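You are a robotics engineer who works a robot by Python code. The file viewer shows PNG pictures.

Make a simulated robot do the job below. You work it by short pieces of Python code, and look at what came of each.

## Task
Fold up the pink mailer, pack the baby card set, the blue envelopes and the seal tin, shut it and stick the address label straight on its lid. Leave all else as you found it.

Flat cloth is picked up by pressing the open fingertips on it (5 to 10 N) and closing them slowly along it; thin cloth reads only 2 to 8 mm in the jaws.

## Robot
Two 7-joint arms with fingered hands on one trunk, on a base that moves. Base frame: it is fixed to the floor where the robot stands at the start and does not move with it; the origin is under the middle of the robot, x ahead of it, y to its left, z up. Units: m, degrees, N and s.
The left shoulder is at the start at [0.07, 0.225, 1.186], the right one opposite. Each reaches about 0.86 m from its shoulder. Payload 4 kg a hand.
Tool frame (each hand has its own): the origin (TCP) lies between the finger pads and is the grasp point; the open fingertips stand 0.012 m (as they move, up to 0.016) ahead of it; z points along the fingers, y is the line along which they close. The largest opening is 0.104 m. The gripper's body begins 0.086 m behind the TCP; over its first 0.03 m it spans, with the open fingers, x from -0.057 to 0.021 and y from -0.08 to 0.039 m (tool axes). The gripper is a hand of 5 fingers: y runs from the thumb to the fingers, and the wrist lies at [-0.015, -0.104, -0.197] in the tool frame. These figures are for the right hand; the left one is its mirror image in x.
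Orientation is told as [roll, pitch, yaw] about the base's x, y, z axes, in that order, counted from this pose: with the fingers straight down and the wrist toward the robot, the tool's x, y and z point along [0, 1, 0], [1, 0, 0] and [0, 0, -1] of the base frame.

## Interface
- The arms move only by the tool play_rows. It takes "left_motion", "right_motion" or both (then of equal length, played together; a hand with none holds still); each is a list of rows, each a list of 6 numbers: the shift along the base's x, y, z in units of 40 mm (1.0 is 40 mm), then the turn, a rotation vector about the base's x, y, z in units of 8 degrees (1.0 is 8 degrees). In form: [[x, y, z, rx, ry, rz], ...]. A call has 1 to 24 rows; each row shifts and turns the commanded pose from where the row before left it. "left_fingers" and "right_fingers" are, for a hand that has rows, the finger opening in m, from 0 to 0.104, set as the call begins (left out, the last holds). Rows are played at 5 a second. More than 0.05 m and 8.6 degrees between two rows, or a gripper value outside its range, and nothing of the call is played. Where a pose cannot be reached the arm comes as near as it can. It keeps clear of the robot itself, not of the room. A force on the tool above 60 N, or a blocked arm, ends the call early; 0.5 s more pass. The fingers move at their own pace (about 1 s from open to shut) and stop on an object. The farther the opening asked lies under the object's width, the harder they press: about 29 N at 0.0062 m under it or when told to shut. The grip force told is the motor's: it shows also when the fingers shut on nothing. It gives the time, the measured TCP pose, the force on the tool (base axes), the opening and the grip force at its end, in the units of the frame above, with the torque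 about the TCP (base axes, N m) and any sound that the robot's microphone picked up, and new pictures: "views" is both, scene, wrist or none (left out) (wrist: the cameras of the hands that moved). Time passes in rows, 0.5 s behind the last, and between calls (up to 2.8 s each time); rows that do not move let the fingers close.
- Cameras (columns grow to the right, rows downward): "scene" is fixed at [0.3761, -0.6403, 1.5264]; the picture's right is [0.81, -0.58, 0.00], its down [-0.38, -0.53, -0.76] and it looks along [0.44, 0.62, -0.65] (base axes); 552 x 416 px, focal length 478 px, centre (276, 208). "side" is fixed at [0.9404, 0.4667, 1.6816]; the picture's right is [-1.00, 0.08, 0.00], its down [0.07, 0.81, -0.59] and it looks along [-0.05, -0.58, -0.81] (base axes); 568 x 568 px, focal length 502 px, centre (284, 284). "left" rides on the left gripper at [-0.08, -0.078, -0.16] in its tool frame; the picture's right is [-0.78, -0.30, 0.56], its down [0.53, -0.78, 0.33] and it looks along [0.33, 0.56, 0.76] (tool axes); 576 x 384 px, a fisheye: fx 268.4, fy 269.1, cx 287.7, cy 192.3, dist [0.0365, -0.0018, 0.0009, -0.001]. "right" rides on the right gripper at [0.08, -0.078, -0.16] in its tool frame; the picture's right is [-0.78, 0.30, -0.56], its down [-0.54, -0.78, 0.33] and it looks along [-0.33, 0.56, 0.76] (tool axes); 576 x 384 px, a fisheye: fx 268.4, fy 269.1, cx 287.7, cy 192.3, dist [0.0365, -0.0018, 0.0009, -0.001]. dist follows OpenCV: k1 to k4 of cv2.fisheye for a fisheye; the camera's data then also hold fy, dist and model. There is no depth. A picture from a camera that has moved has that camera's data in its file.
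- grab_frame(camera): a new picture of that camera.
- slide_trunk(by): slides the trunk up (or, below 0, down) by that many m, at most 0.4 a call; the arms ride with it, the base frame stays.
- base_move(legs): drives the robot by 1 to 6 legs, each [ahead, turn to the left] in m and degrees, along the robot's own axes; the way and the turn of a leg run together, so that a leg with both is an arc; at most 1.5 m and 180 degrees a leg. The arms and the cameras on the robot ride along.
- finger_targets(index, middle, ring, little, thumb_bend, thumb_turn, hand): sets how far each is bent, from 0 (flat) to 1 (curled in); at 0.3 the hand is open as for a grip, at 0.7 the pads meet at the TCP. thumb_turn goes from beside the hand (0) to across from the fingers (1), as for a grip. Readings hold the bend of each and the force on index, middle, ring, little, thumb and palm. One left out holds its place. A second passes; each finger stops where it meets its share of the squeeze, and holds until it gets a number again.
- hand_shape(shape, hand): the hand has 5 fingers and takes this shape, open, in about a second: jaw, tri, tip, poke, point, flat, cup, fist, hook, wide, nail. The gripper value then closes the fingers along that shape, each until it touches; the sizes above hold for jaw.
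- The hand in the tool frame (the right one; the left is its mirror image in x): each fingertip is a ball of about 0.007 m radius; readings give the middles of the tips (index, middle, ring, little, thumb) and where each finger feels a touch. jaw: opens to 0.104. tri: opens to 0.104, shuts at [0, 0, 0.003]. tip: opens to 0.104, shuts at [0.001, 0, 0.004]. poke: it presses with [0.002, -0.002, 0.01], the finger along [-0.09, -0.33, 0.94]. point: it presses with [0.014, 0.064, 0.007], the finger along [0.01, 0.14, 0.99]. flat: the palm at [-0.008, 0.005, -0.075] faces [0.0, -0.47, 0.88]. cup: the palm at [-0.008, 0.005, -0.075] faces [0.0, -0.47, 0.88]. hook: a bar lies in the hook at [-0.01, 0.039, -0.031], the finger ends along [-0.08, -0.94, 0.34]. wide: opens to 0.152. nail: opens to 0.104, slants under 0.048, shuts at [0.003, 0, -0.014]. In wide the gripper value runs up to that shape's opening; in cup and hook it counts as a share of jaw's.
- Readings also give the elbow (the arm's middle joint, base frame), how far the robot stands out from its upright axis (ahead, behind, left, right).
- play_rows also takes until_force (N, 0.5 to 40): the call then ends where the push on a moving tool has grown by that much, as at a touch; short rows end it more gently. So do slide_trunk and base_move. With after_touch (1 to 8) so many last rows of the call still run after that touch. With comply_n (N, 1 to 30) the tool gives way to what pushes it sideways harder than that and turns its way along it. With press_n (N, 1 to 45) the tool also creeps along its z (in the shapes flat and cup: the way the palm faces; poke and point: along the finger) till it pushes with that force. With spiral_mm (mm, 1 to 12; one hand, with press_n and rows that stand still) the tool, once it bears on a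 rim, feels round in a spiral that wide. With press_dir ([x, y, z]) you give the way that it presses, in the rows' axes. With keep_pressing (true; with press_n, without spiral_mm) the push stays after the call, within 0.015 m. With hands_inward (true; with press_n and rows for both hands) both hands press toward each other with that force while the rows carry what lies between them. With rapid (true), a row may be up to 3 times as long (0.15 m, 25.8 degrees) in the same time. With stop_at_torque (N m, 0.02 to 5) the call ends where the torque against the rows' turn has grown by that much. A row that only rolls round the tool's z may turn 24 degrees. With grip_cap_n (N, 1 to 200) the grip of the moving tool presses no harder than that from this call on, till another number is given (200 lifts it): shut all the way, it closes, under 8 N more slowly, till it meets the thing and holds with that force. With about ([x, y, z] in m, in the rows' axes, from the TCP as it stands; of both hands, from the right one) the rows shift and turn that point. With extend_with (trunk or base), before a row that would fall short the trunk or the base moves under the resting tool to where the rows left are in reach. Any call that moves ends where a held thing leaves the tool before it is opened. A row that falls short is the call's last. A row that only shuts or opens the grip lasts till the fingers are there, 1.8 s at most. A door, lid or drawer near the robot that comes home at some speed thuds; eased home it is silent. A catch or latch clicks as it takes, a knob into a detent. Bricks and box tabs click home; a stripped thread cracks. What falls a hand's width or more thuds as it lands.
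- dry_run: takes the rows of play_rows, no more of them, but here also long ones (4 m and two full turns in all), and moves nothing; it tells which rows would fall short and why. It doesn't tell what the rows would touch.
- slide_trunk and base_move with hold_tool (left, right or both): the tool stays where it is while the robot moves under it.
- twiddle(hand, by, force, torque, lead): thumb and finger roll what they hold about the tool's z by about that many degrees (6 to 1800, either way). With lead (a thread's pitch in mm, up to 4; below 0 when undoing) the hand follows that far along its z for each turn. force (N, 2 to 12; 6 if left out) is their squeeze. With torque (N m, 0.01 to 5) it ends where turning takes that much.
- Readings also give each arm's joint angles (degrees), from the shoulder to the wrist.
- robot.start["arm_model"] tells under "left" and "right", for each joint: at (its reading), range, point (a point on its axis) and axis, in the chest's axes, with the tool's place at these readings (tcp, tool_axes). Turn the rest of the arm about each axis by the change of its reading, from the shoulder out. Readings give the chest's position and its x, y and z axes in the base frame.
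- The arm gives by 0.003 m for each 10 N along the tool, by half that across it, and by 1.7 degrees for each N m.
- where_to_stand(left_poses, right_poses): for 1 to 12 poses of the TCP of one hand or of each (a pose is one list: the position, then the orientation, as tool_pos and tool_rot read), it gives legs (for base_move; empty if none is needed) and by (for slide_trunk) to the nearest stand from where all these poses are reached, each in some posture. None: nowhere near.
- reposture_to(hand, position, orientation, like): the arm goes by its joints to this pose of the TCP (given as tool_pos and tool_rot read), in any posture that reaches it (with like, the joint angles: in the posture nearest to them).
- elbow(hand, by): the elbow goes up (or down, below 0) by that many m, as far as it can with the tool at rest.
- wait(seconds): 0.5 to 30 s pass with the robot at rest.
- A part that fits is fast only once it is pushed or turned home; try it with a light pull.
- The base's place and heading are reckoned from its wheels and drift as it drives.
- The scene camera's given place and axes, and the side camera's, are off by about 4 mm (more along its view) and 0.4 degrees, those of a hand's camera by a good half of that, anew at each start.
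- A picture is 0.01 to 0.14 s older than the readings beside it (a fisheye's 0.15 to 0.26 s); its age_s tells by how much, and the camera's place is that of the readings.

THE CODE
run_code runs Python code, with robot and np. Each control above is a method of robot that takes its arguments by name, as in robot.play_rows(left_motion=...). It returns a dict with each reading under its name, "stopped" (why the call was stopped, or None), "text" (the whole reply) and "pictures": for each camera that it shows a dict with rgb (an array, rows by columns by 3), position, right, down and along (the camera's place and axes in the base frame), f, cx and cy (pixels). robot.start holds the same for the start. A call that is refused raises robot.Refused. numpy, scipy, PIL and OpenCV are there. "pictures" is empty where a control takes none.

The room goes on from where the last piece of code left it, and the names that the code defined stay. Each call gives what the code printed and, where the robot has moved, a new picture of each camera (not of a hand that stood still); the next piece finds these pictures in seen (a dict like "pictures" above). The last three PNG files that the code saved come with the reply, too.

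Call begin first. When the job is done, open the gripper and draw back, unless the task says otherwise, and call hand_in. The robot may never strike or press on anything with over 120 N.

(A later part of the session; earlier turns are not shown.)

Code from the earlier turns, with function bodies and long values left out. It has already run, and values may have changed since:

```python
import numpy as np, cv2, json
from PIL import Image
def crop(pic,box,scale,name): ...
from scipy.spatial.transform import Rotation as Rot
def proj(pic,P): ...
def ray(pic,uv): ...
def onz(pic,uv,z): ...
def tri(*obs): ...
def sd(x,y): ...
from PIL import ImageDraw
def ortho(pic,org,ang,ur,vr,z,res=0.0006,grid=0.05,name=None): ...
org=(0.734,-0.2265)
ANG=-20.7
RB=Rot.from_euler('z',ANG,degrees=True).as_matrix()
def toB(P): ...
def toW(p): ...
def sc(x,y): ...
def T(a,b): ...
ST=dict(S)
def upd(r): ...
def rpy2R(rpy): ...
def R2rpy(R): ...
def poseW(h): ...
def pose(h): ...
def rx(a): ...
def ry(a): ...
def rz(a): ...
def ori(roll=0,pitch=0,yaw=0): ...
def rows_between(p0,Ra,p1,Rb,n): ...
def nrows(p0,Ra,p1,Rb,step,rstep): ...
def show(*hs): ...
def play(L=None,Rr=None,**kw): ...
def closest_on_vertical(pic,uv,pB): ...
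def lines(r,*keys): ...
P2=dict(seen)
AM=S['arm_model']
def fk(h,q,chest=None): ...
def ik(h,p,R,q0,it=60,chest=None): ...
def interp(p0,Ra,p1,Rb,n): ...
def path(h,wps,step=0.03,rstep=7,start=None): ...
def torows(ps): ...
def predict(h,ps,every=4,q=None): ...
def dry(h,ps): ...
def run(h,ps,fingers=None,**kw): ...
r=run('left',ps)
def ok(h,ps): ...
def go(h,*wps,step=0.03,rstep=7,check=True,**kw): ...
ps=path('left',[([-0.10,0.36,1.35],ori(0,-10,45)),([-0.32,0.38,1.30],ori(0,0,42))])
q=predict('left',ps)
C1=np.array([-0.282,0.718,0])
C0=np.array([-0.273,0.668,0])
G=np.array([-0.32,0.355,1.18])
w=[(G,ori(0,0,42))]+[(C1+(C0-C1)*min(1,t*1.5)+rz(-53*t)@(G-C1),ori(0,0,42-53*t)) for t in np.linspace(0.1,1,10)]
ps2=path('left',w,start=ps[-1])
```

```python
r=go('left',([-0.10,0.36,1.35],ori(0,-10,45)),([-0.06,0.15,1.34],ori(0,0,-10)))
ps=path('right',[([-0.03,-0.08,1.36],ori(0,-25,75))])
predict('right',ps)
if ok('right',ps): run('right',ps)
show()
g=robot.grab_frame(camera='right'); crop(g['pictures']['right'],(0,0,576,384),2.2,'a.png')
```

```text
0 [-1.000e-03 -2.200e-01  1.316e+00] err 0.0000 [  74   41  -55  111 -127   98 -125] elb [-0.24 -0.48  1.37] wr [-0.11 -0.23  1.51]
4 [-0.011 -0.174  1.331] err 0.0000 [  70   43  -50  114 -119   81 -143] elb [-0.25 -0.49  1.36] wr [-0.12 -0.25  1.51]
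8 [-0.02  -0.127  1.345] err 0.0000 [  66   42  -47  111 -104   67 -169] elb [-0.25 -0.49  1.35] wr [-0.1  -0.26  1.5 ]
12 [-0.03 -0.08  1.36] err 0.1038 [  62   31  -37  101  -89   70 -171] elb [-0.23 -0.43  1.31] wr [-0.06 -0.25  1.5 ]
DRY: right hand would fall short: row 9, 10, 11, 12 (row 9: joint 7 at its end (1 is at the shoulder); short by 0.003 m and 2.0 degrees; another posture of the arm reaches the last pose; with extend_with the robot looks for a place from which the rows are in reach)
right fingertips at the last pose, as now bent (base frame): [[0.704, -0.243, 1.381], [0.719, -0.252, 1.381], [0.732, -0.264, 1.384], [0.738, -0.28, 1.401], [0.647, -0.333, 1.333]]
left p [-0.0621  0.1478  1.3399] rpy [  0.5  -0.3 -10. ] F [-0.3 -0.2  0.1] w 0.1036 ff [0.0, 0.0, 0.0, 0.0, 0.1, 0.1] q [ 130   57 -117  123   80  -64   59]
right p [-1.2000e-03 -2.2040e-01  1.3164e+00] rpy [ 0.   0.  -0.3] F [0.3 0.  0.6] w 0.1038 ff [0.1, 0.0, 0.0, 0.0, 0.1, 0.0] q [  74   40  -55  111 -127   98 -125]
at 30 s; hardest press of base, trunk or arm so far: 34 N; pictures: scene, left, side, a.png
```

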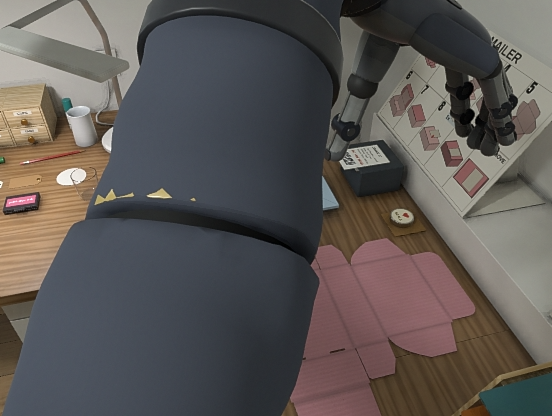

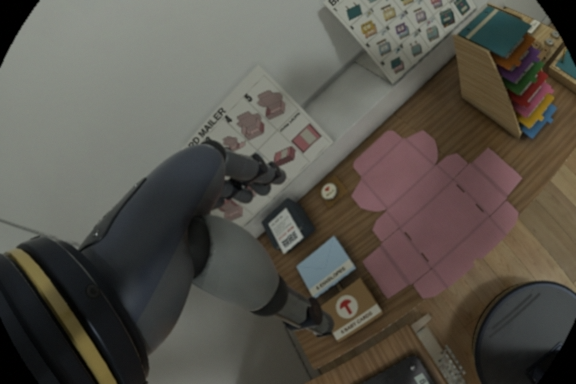

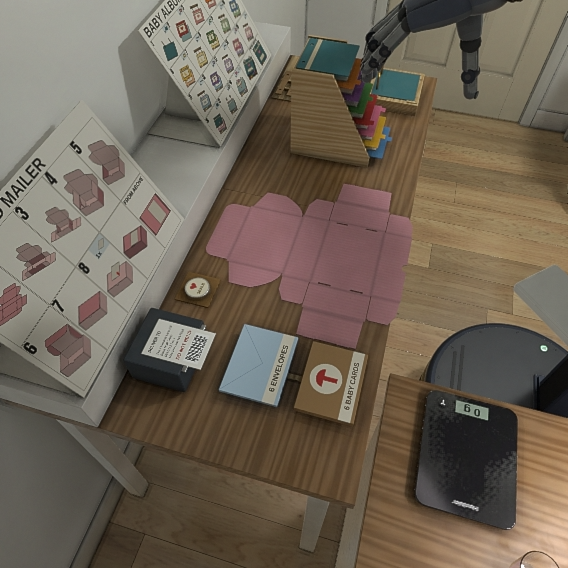

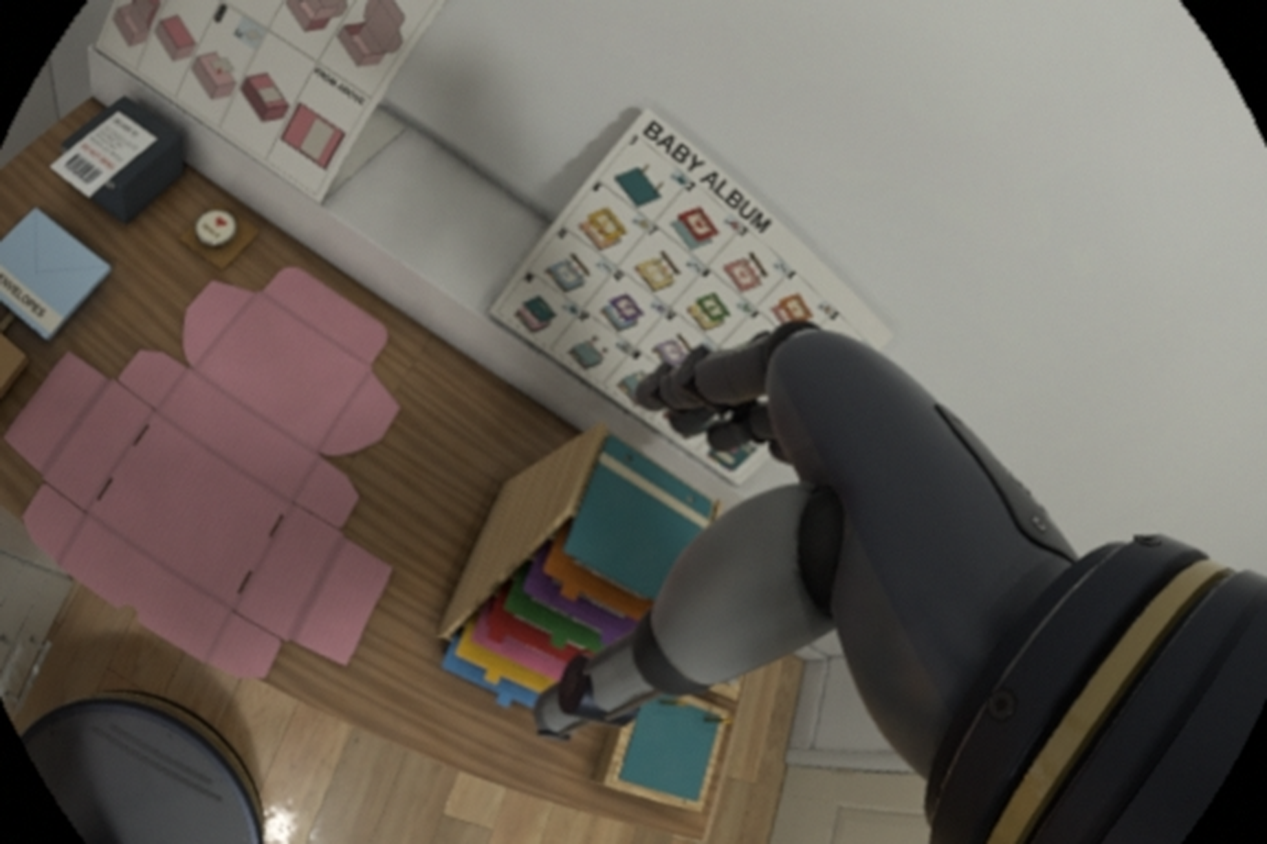

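```python
def repost(h,p,R,like):
    r=upd(robot.reposture_to(hand=h,position=[float(x) for x in toW(p)],orientation=[float(x) for x in R2rpy(RB@R)],like=[float(x) for x in like]))
    lines(r,'leant','short','sound'); print(r['stopped']); return r
q,e,k=ik('right',np.array([-0.02,-0.18,1.36]),ori(0,-25,40),[85,45,-70,111,60,-70,55]); print(q,e,k['pts'][3])
try:
    repost('right',[-0.02,-0.18,1.36],ori(0,-25,40),q)
except robot.Refused as ex: print(ex)
show()
```

```text
[ 80.32166924  60.41283937 -66.86942246 120.72370588  69.71271581
 -47.00849571  26.12517688] 3.64448487427651e-05 [-0.31585706 -0.55324904  1.41300267]
None
left p [-0.0616  0.148   1.3394] rpy [ 0.4 -0.3 -9.9] F [ 0.1 -0.1 -0.3] w 0.1036 ff [0.0, 0.0, 0.0, 0.0, 0.1, 0.1] q [ 130   57 -118  123   79  -63   60]
right p [-0.02   -0.1796  1.3599] rpy [ -0.1 -24.9  40.1] F [-0.4 -0.  -0.3] w 0.1038 ff [0.0, 0.0, 0.1, 0.1, 0.0, 0.1] q [ 77  60 -64 121  69 -48  26]
at 35 s; hardest press of base, trunk or arm so far: 34 N; pictures: scene, right, side
```

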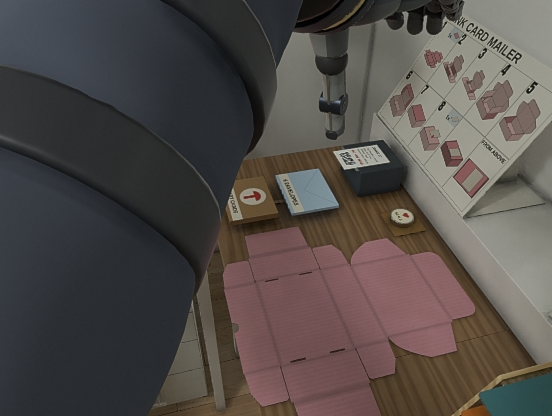

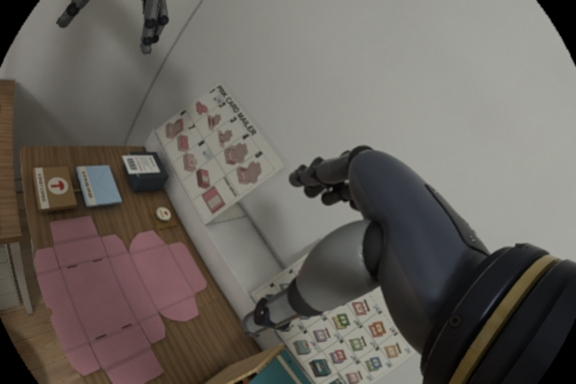

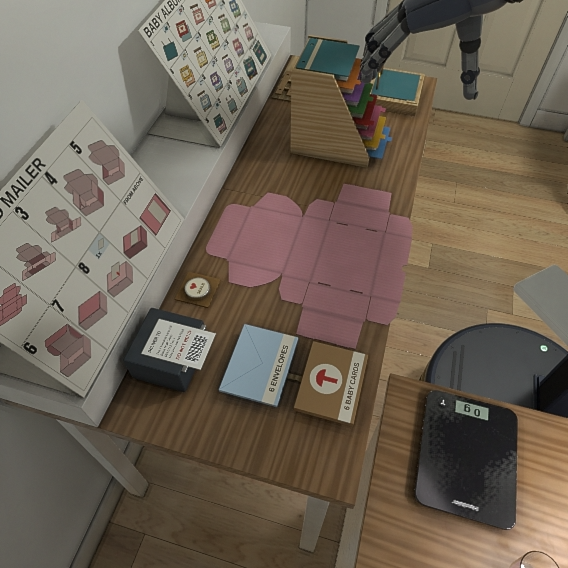

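```python
r=upd(robot.base_move(legs=[[0,40]],until_force=10)); lines(r,'leant','heading','bump'); print(r['stopped'])
show()
g=robot.grab_frame(camera='right'); crop(g['pictures']['right'],(0,0,576,384),2.2,'a.png')
```

```text
| robot x, y, heading: [0.1959, -0.0783, 18.9]
None
left p [-0.303   0.421   1.3385] rpy [ 0.4 -0.3 29.7] F [ 0.3  0.  -0.9] w 0.1036 ff [0.0, 0.1, 0.0, 0.0, 0.0, 0.0] q [ 130   57 -118  123   79  -63   60]
right p [-0.0618  0.1955  1.3599] rpy [ -0.1 -25.   79.6] F [ 0.  -0.4 -0.2] w 0.1038 ff [0.0, 0.0, 0.1, 0.1, 0.0, 0.0] q [ 77  60 -64 121  68 -48  26]
at 41 s; hardest press of base, trunk or arm so far: 34 N; pictures: scene, right, left, side, a.png
```

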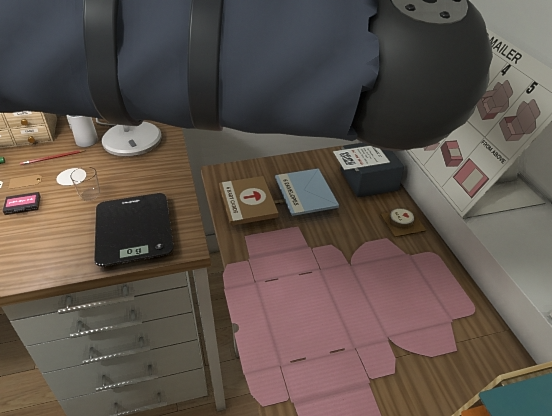

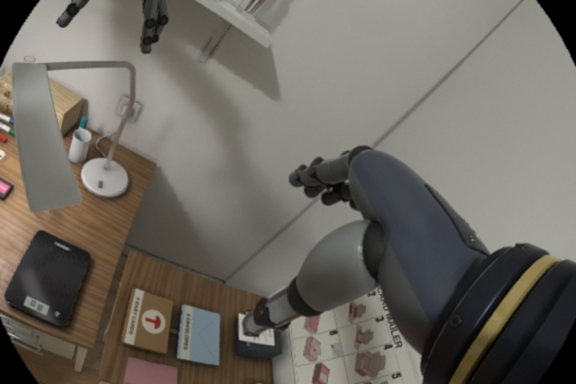

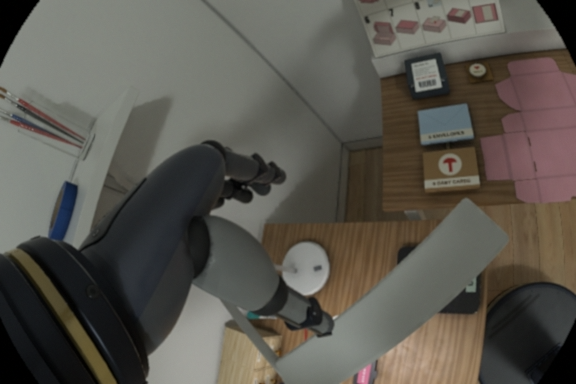

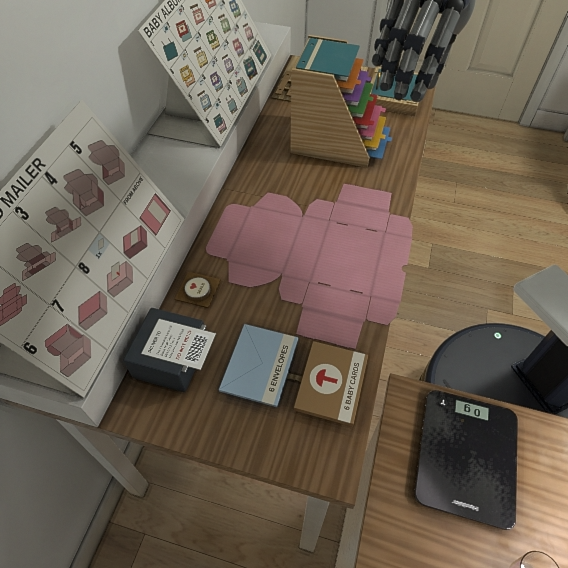

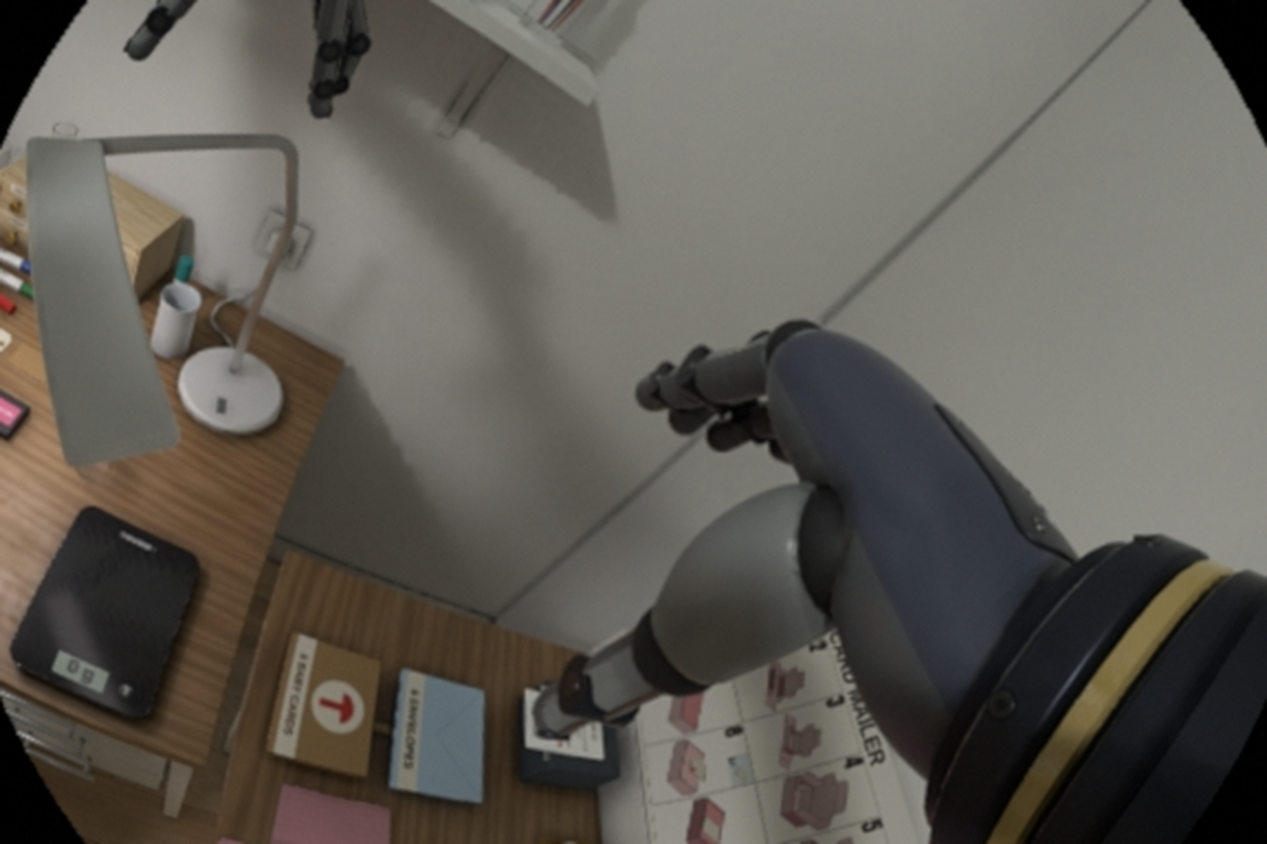

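```python
P3=dict(seen)
def T2(a,b,n=''):
    P,e=tri((P3['left'],a),(P3['right'],b)); print(n,np.round(toB(P),4),e); return toB(P)
T2((466,198),(81,200),'head end far'); T2((510,239),(32,211),'head end near')
T2((276,367),(46,65),'head root far'); T2((306,268),(105,177),'base'); T2((131,86),(271,42),'shelf corner')
ortho(P3['left'],org,ANG,(-0.8,-0.1),(0.1,0.9),1.186,res=0.0008,name='a.png')
ortho(P3['right'],org,ANG,(-0.8,-0.1),(0.1,0.9),1.186,res=0.0008,name='b.png')
```

```text
head end far [-0.2272  0.2964  1.1813] [array([0.1, 0.1]), array([ 0.2, -0. ])]
head end near [-0.2748  0.2497  1.1791] [array([-0.9, -1.4]), array([-1.5,  0.1])]
head root far [-0.4555  0.532   1.1781] [array([-0.6, -1.6]), array([-1.1, -0.1])]
base [-0.2861  0.7471  0.7714] [array([0.3, 0.5]), array([ 0.6, -0.2])]
shelf corner [-0.0718  0.7365  1.4109] [array([1.4, 1.2]), array([ 1.1, -0.9])]
at 41 s; hardest press of base, trunk or arm so far: 34 N; pictures: a.png, b.png
```

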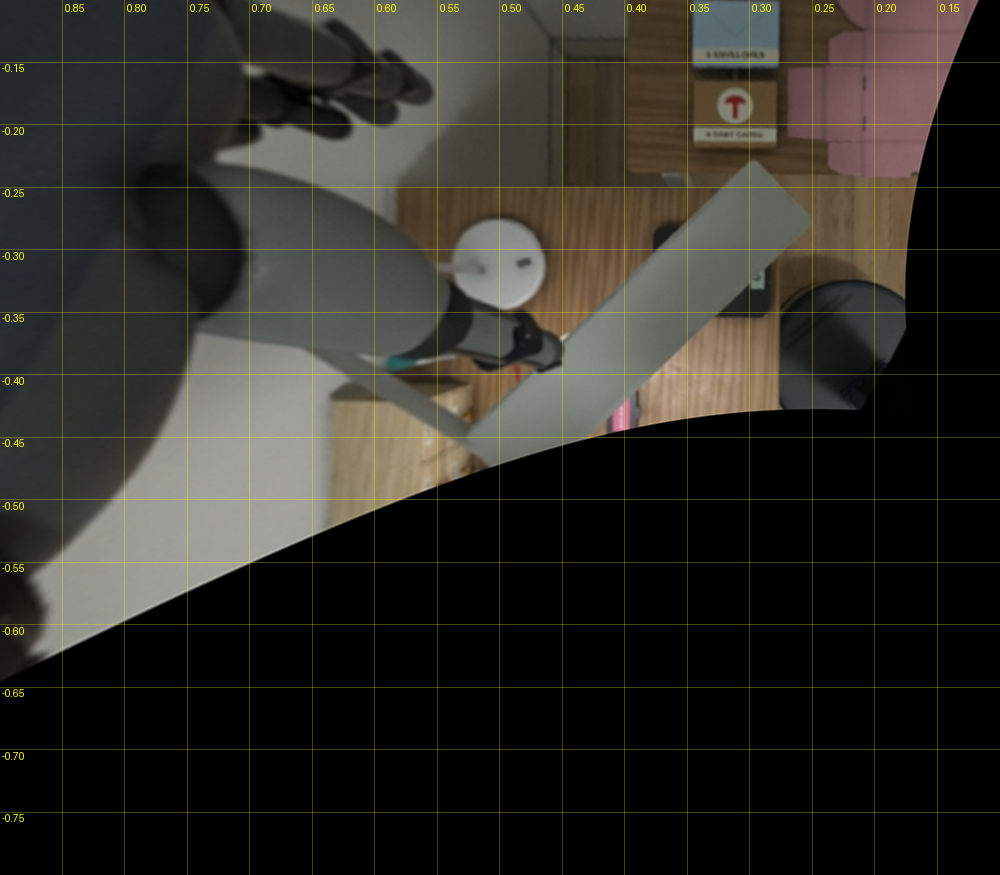

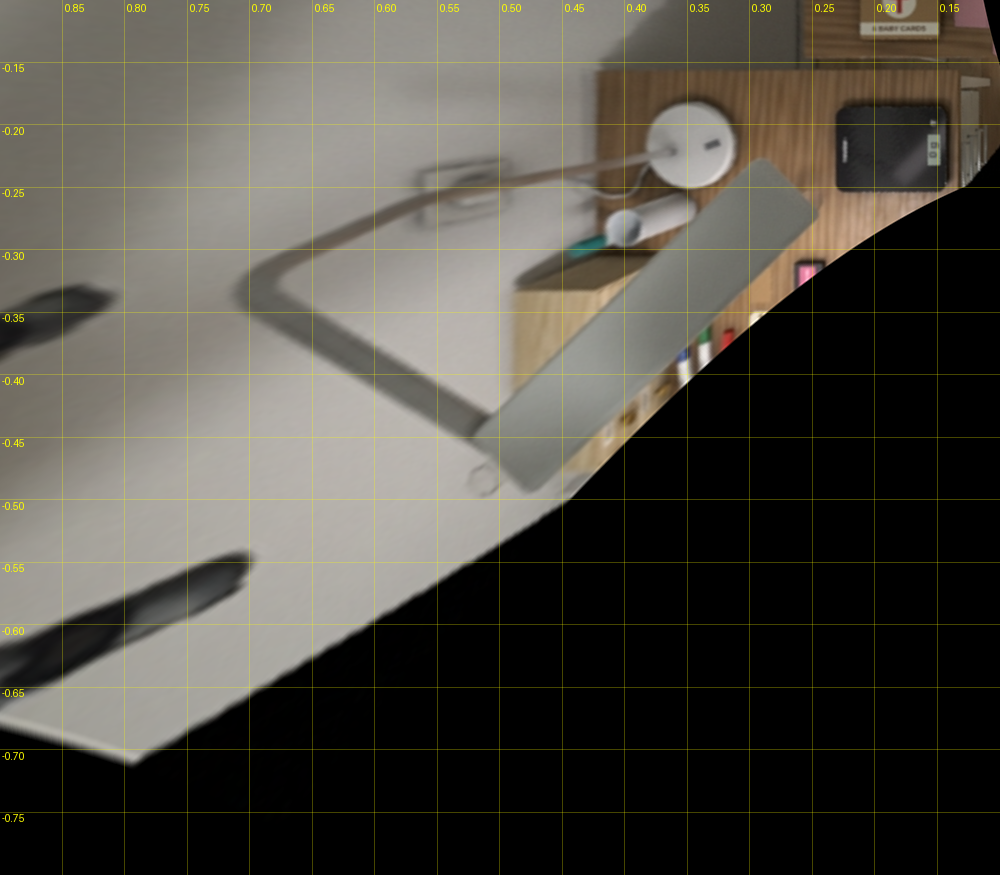

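```python
for a,b in [((132,66),(404/5,-6/5)),((47,69),(80/5,132/5)),((131,106),(515/5,165/5))]:
    P,e=tri((P3['right'],a),(P2['scene'],b)); print(toB(P),e)
ps=path('right',[([-0.16,0.22,1.36],ori(0,-25,125))])
predict('right',ps)
if ok('right',ps): run('right',ps)
show()
g=robot.grab_frame(camera='right'); crop(g['pictures']['right'],(0,0,576,384),2.2,'a.png')
```

```text
[-0.32480412  0.71396929  1.17874869] [array([0.3, 0.8]), array([-0.9, -0.6])]
[-0.42506136  0.49312273  1.19886967] [array([-0.2, -0.9]), array([0.8, 0.6])]
[-0.28329093  0.67486605  1.10668139] [array([-1.6, -1.9]), array([2.8, 0.8])]
0 [-0.062  0.195  1.36 ] err 0.0000 [ 77  60 -64 121  68 -48  26] elb [-0.05 -0.28  1.41] wr [-0.08  0.02  1.49]
4 [-0.118  0.209  1.36 ] err 0.0000 [ 76  55 -63 114 101 -47 -12] elb [-0.04 -0.25  1.4 ] wr [-0.06  0.04  1.49]
7 [-0.16  0.22  1.36] err 0.0000 [ 75  47 -60 107 116 -57 -34] elb [-0.04 -0.21  1.39] wr [-0.05  0.08  1.49]
left p [-0.3026  0.4211  1.3381] rpy [ 0.4 -0.3 29.7] F [-0.4 -0.8  0.5] w 0.1036 ff [0.0, 0.0, 0.0, 0.1, 0.0, 0.1] q [ 130   57 -118  123   79  -63   60]
right p [-0.1596  0.2168  1.3612] rpy [ -0.3 -24.9 125.2] F [ 0.2 -0.7  0.1] w 0.1038 ff [0.0, 0.0, 0.0, 0.0, 0.1, 0.1] q [ 74  47 -58 107 116 -57 -34]
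at 43 s; hardest press of base, trunk or arm so far: 34 N; pictures: scene, right, side, a.png
```

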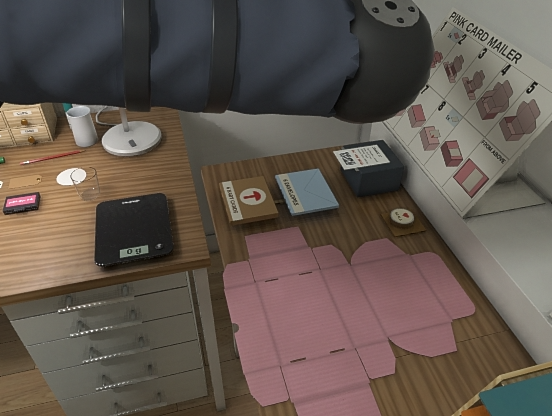

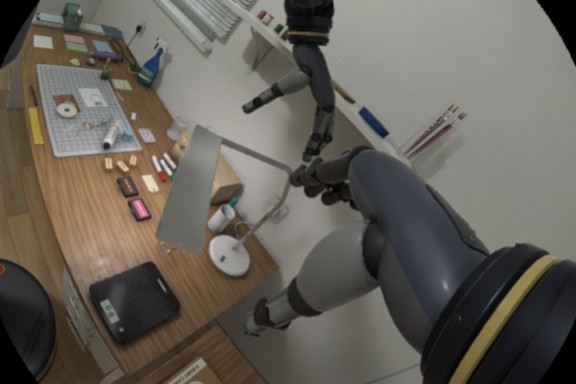

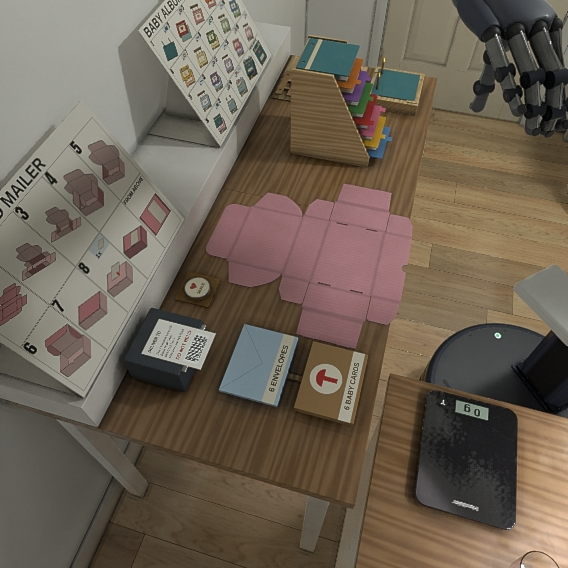

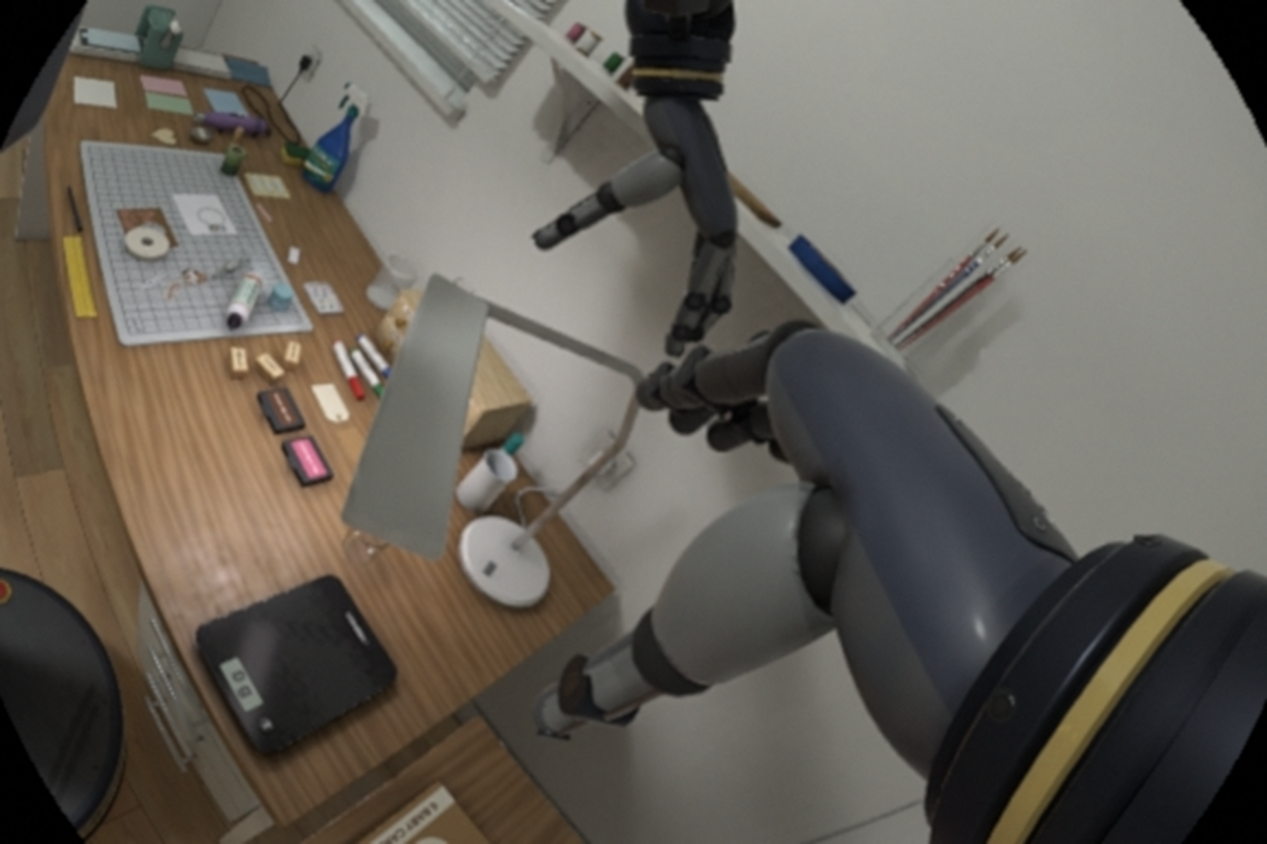

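```python
P4=dict(seen)
def mark(pic,pts,box,scale,name,lines_=None):
    im=Image.fromarray(pic['rgb']).crop(box); im=im.resize((int(im.width*scale),int(im.height*scale)),Image.LANCZOS); d=ImageDraw.Draw(im)
    f=lambda P:(proj(pic,toW(P))+0.5*PIXOFF-np.array(box[:2]))*scale
    for P in pts:
        x,y=f(P); d.ellipse([x-3,y-3,x+3,y+3],outline=(0,255,0))
    for a,b in (lines_ or []):
        q=[tuple(f(np.array(a)+(np.array(b)-a)*t)) for t in np.linspace(0,1,8)]; d.line(q,fill=(0,255,255),width=1)
    if name: im.save(name)
    return im
PIXOFF=0
for z in (1.17,1.18,1.19):
    print(z,[np.round(toB(onz(p,uv,z))[:2],3) for p,uv in [(P3['right'],(50,66.5)),(P3['right'],(120,64.5)),(P3['left'],(273,359)),(P3['left'],(229,307)),(P4['right'],(224,141.5)),(P4['right'],(286,168)),(P2['scene'],(17,26)),(P2['scene'],(65,1))]])
for n,o in dict(root=[(P3['right'],(47,66.5)),(P3['left'],(276,362)),(P4['right'],(222,140.5)),(P2['scene'],(15,27))],end1=[(P3['right'],(81,200)),(P3['left'],(466,198)),(P4['right'],(201,253))],end2=[(P3['right'],(32,211)),(P3['left'],(510,239)),(P4['right'],(156,235))]).items():
    P,e=tri(*o); print(n,toB(P),e)
crop(P3['right'],(0,40,160,220),5,'a.png'); crop(P4['right'],(140,110,320,290),5,'b.png')
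```

```text
1.17 [array([-0.452,  0.549]), array([-0.356,  0.71 ]), array([-0.45 ,  0.543]), array([-0.391,  0.648]), array([-0.455,  0.542]), array([-0.352,  0.718]), array([-0.446,  0.588]), array([-0.361,  0.732])]
1.18 [array([-0.443,  0.533]), array([-0.349,  0.689]), array([-0.447,  0.536]), array([-0.389,  0.638]), array([-0.445,  0.526]), array([-0.345,  0.697]), array([-0.439,  0.557]), array([-0.356,  0.697])]
1.19 [array([-0.433,  0.517]), array([-0.343,  0.667]), array([-0.443,  0.529]), array([-0.387,  0.627]), array([-0.434,  0.51 ]), array([-0.338,  0.675]), array([-0.432,  0.526]), array([-0.351,  0.662])]
root [-0.44130352  0.51967447  1.18772467] [array([ 0.5, -1.1]), array([ 3.6, -2.5]), array([ 2.6, -0.4]), array([-3.2,  1.8])]
end1 [-0.2271043   0.29645686  1.18134696] [array([ 0.3, -0.1]), array([0.1, 0. ]), array([-0.2, -0.1])]
end2 [-0.27480526  0.24966946  1.17900788] [array([-1.5,  0.1]), array([-0.9, -1.3]), array([ 0.1, -0. ])]
at 43 s; hardest press of base, trunk or arm so far: 34 N; pictures: a.png, b.png
```

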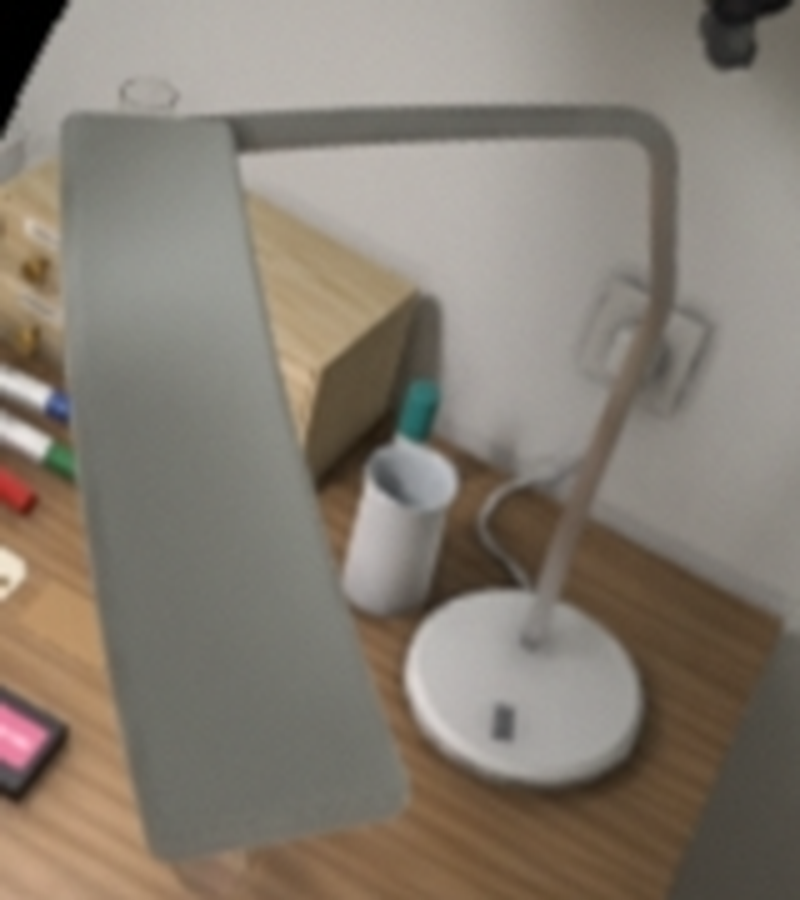

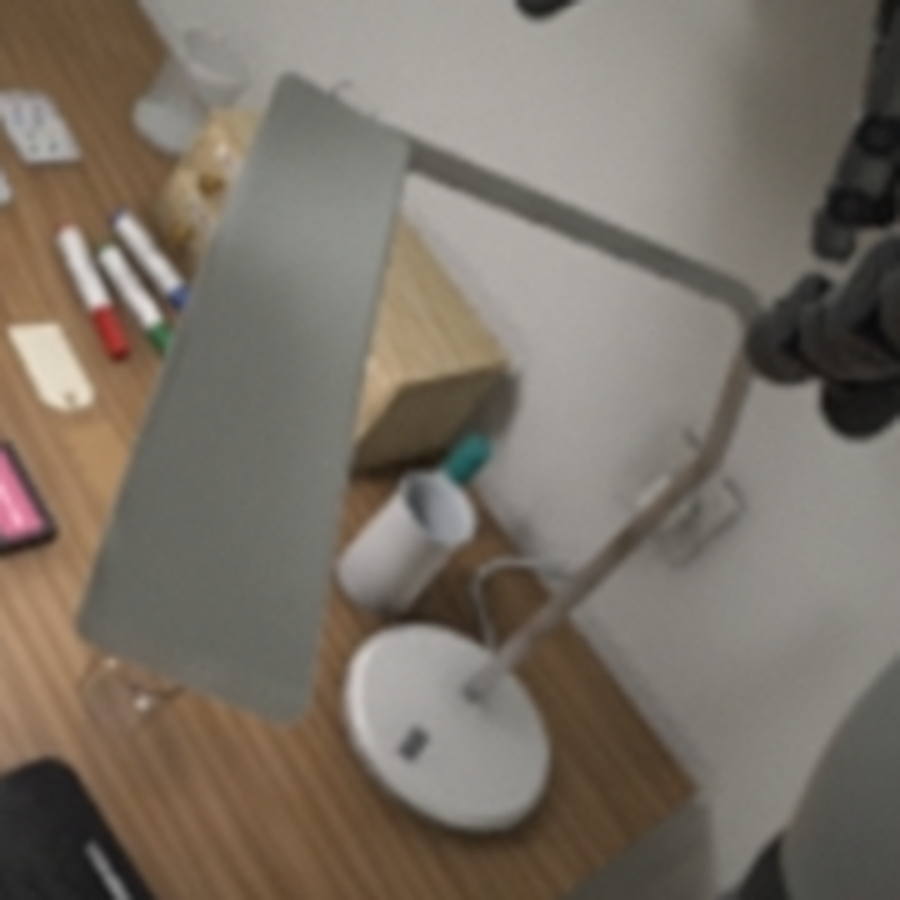

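```python
go('right',([-0.08,0.10,1.34],ori(0,0,85)))
r=upd(robot.base_move(legs=[[0,50]],until_force=10)); lines(r,'leant','heading','bump'); print(r['stopped'])
show()
POLE=np.array([-0.308,0.755,0]); 
def neckpose(hd,z=1.176,rad=0.195,pole=POLE): return (pole+np.array([rad*np.cos(np.radians(hd)),rad*np.sin(np.radians(hd)),z]), ori(0,0,hd+270))
ps=path('right',[neckpose(-121,1.27),neckpose(-121)]+[neckpose(a) for a in np.arange(-126,-180,-6)])
predict('right',ps); print(dry('right',ps))
```

```text
| robot x, y, heading: [0.1917, -0.0745, 68.8]
None
left p [-0.7589  0.4496  1.3383] rpy [ 0.4 -0.2 80.1] F [0.3 0.  0.8] w 0.1036 ff [0.0, 0.0, 0.0, 0.1, 0.0, 0.1] q [ 130   57 -118  123   79  -63   60]
right p [-0.3708  0.4177  1.3382] rpy [  0.2   0.  135.3] F [ 0.3 -1.4 -0.3] w 0.1038 ff [0.0, 0.0, 0.0, 0.0, 0.0, 0.0] q [ 87  64 -68 121  92 -71  13]
0 [-0.371  0.418  1.338] err 0.0000 [ 87  64 -68 120  91 -71  13] elb [-0.05  0.18  1.44] wr [-0.29  0.36  1.54]
4 [-0.392  0.515  1.299] err 0.0000 [ 83  50 -71  98  92 -68  -6] elb [-0.09  0.24  1.42] wr [-0.3   0.46  1.5 ]
8 [-0.408  0.588  1.246] err 0.0000 [ 80  38 -72  76  94 -65 -25] elb [-0.15  0.29  1.4 ] wr [-0.31  0.55  1.44]
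12 [-0.423  0.597  1.176] err 0.0000 [ 74  36 -75  75  88 -57 -20] elb [-0.16  0.29  1.37] wr [-0.33  0.55  1.37]
16 [-0.477  0.658  1.176] err 0.0000 [ 78  22 -81  64  70 -53  13] elb [-0.23  0.33  1.38] wr [-0.41  0.57  1.37]
20 [-0.502  0.735  1.176] err 0.0001 [ 82  -1 -82  26  64 -52  26] elb [-0.36  0.35  1.4 ] wr [-0.48  0.63  1.37]
every row is in reach
right fingertips at the last pose, as now bent (base frame): [[0.533, 0.694, 1.174], [0.55, 0.691, 1.173], [0.566, 0.687, 1.177], [0.58, 0.681, 1.196], [0.51, 0.58, 1.175]]
at 52 s; hardest press of base, trunk or arm so far: 34 N; pictures: scene, right, left, side
```

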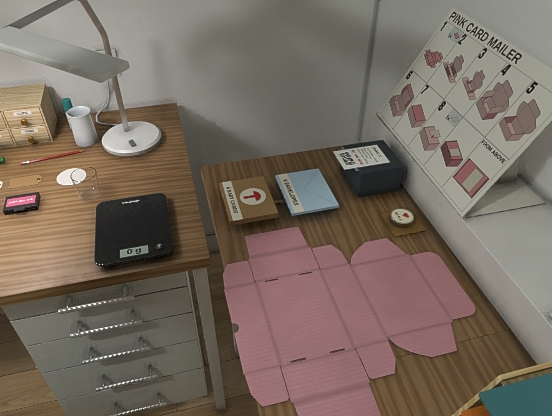

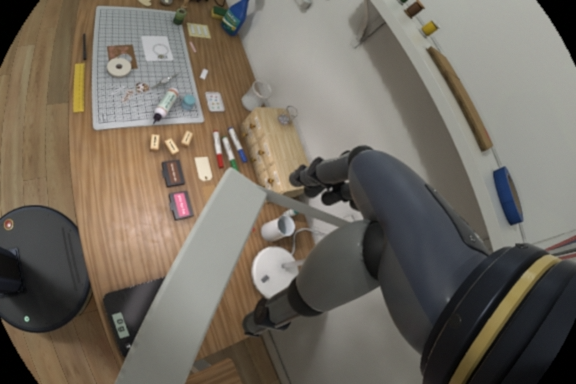

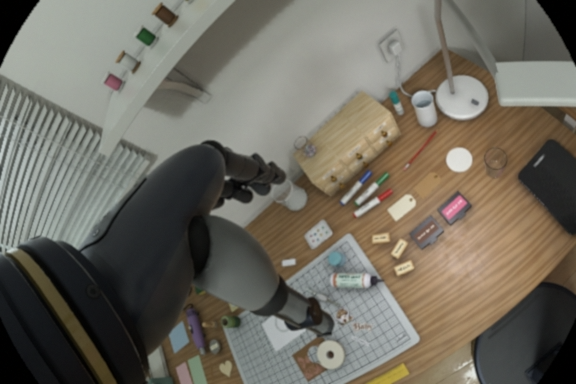

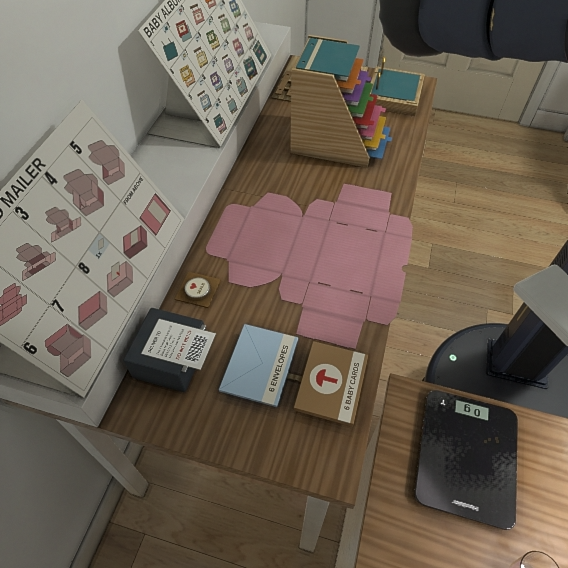

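```python
def pushpose(hd,z=1.168,rad=0.19,off=0.035,pole=POLE):
    a=np.radians(hd); t=np.radians(hd+270)
    return (pole+np.array([rad*np.cos(a)-off*np.cos(t),rad*np.sin(a)-off*np.sin(t),z]), ori(0,-20,hd+270))
go('right',pushpose(-121,1.23,off=0.045),fingers=0.0)
show('right'); print(ST['right_fingertips'])
g=robot.grab_frame(camera='right')['pictures']['right']
ortho(g,org,ANG,(-0.65,-0.15),(0.3,0.85),1.18,res=0.0006,name='a.png')
```

```text
right p [-0.3652  0.5664  1.2309] rpy [ -0.3 -20.2 149.1] F [-0.3 -0.  -0.4] w 0.0538 ff [0.0, 0.0, 0.0, 0.0, 0.0, 0.0] q [ 66  53 -64  87 110 -47 -42]
[[0.0055, 0.0338, 0.0041], [-0.0109, 0.0336, 0.0045], [-0.0263, 0.0334, -0.0003], [-0.0419, 0.0366, -0.0109], [-0.0002, -0.0344, 0.0025]]
at 55 s; hardest press of base, trunk or arm so far: 34 N; pictures: scene, right, side, a.png
```

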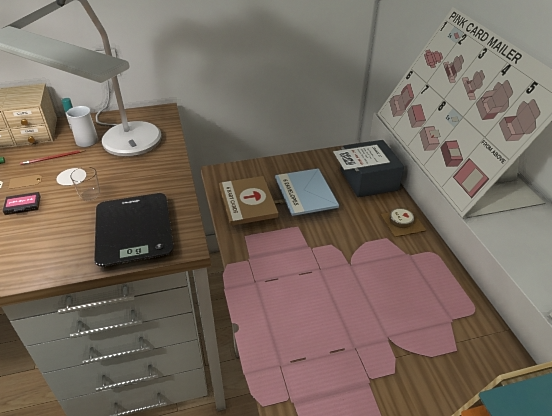

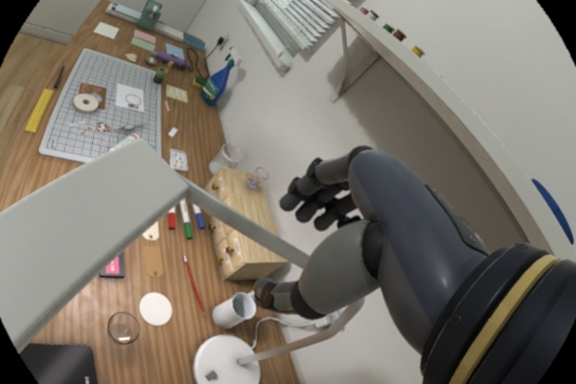

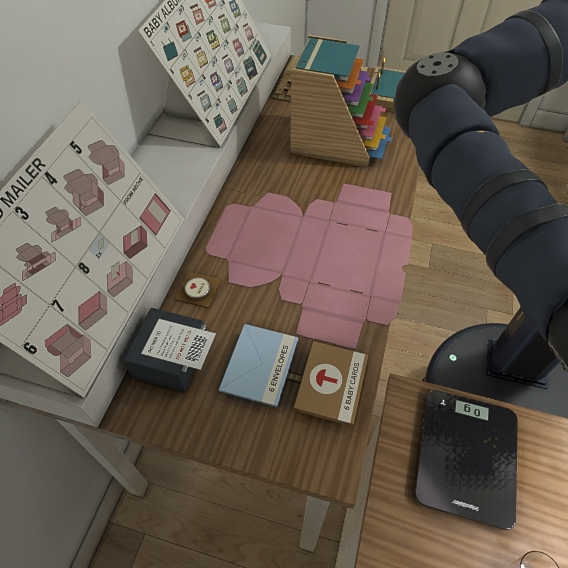

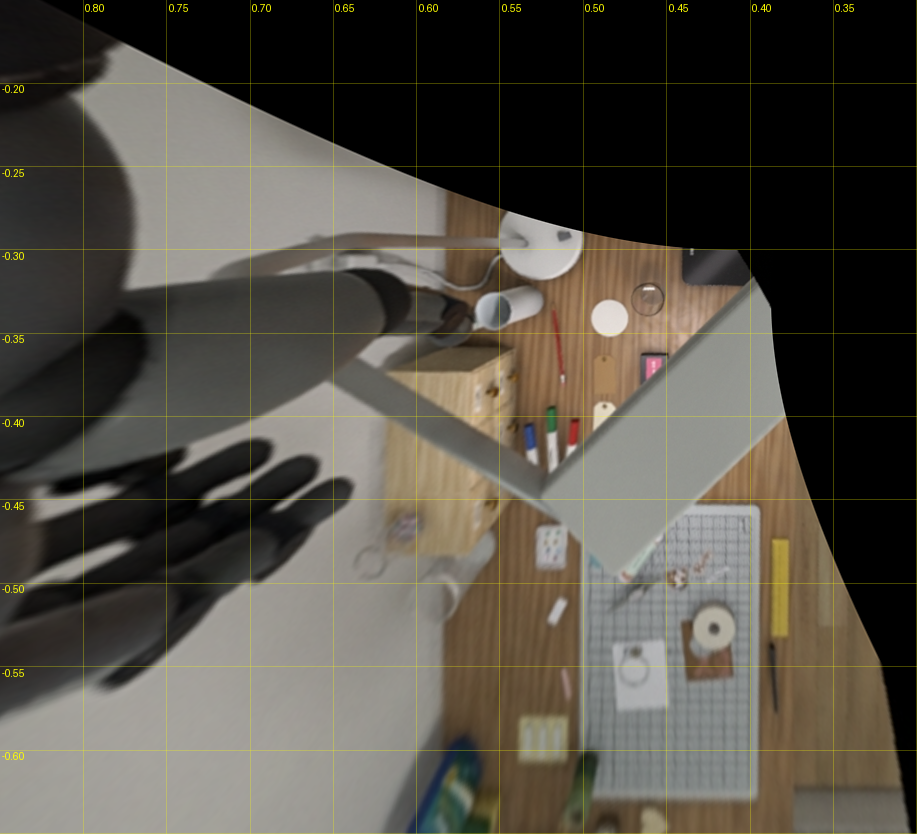

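```python
play(Rr=[[0]*6]*3,right_fingers=0.002)
go('right',pushpose(-121,1.165,off=0.045),step=0.01,until_force=4); show('right')
for a in (-127,-134,-141,-148):
    r=go('right',pushpose(a,1.165),step=0.006,rstep=2,until_force=8); show('right')
    if r['stopped']: break
g=robot.grab_frame(camera='scene')['pictures']['scene']; crop(g,(0,0,230,200),5,'a.png')
```

```text
right p [-0.3675  0.5699  1.1634] rpy [  0.3 -20.1 149. ] F [-0.8 -0.2  0.8] w 0.0 ff [0.0, 0.0, 0.0, 0.0, 0.1, 0.0] q [ 59  50 -63  82 110 -44 -50]
right p [-0.3935  0.5828  1.1671] rpy [ 1.000e-01 -2.000e+01  1.431e+02] F [ 0.8 -0.1  0.7] w 0.0 ff [0.0, 2.0, 0.0, 0.0, 0.0, 0.0] q [ 61  48 -69  85 101 -36 -36]
right p [-0.4176  0.5917  1.1642] rpy [ 1.000e-01 -1.990e+01  1.357e+02] F [ 0.6 -0.7  0.3] w 0.0 ff [0.1, 0.0, 0.0, 0.1, 0.0, 0.0] q [ 64  47 -74  88  83 -30 -13]
right p [-0.432   0.6101  1.1663] rpy [-1.00e-01 -2.02e+01  1.29e+02] F [ 1.1  0.3 -0.3] w 0.0 ff [0.0, 0.0, 0.1, 0.1, 0.0, 0.0] q [ 66  44 -76  89  65 -30   9]
right p [-0.4516  0.6237  1.1644] rpy [ -0.3 -19.9 121.9] F [ 0.4 -0.4  0.7] w 0.0 ff [0.0, 0.0, 0.0, 0.0, 0.1, 0.1] q [ 63  39 -72  88  48 -35  25]
at 66 s; hardest press of base, trunk or arm so far: 34 N; pictures: scene, right, side, a.png
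```

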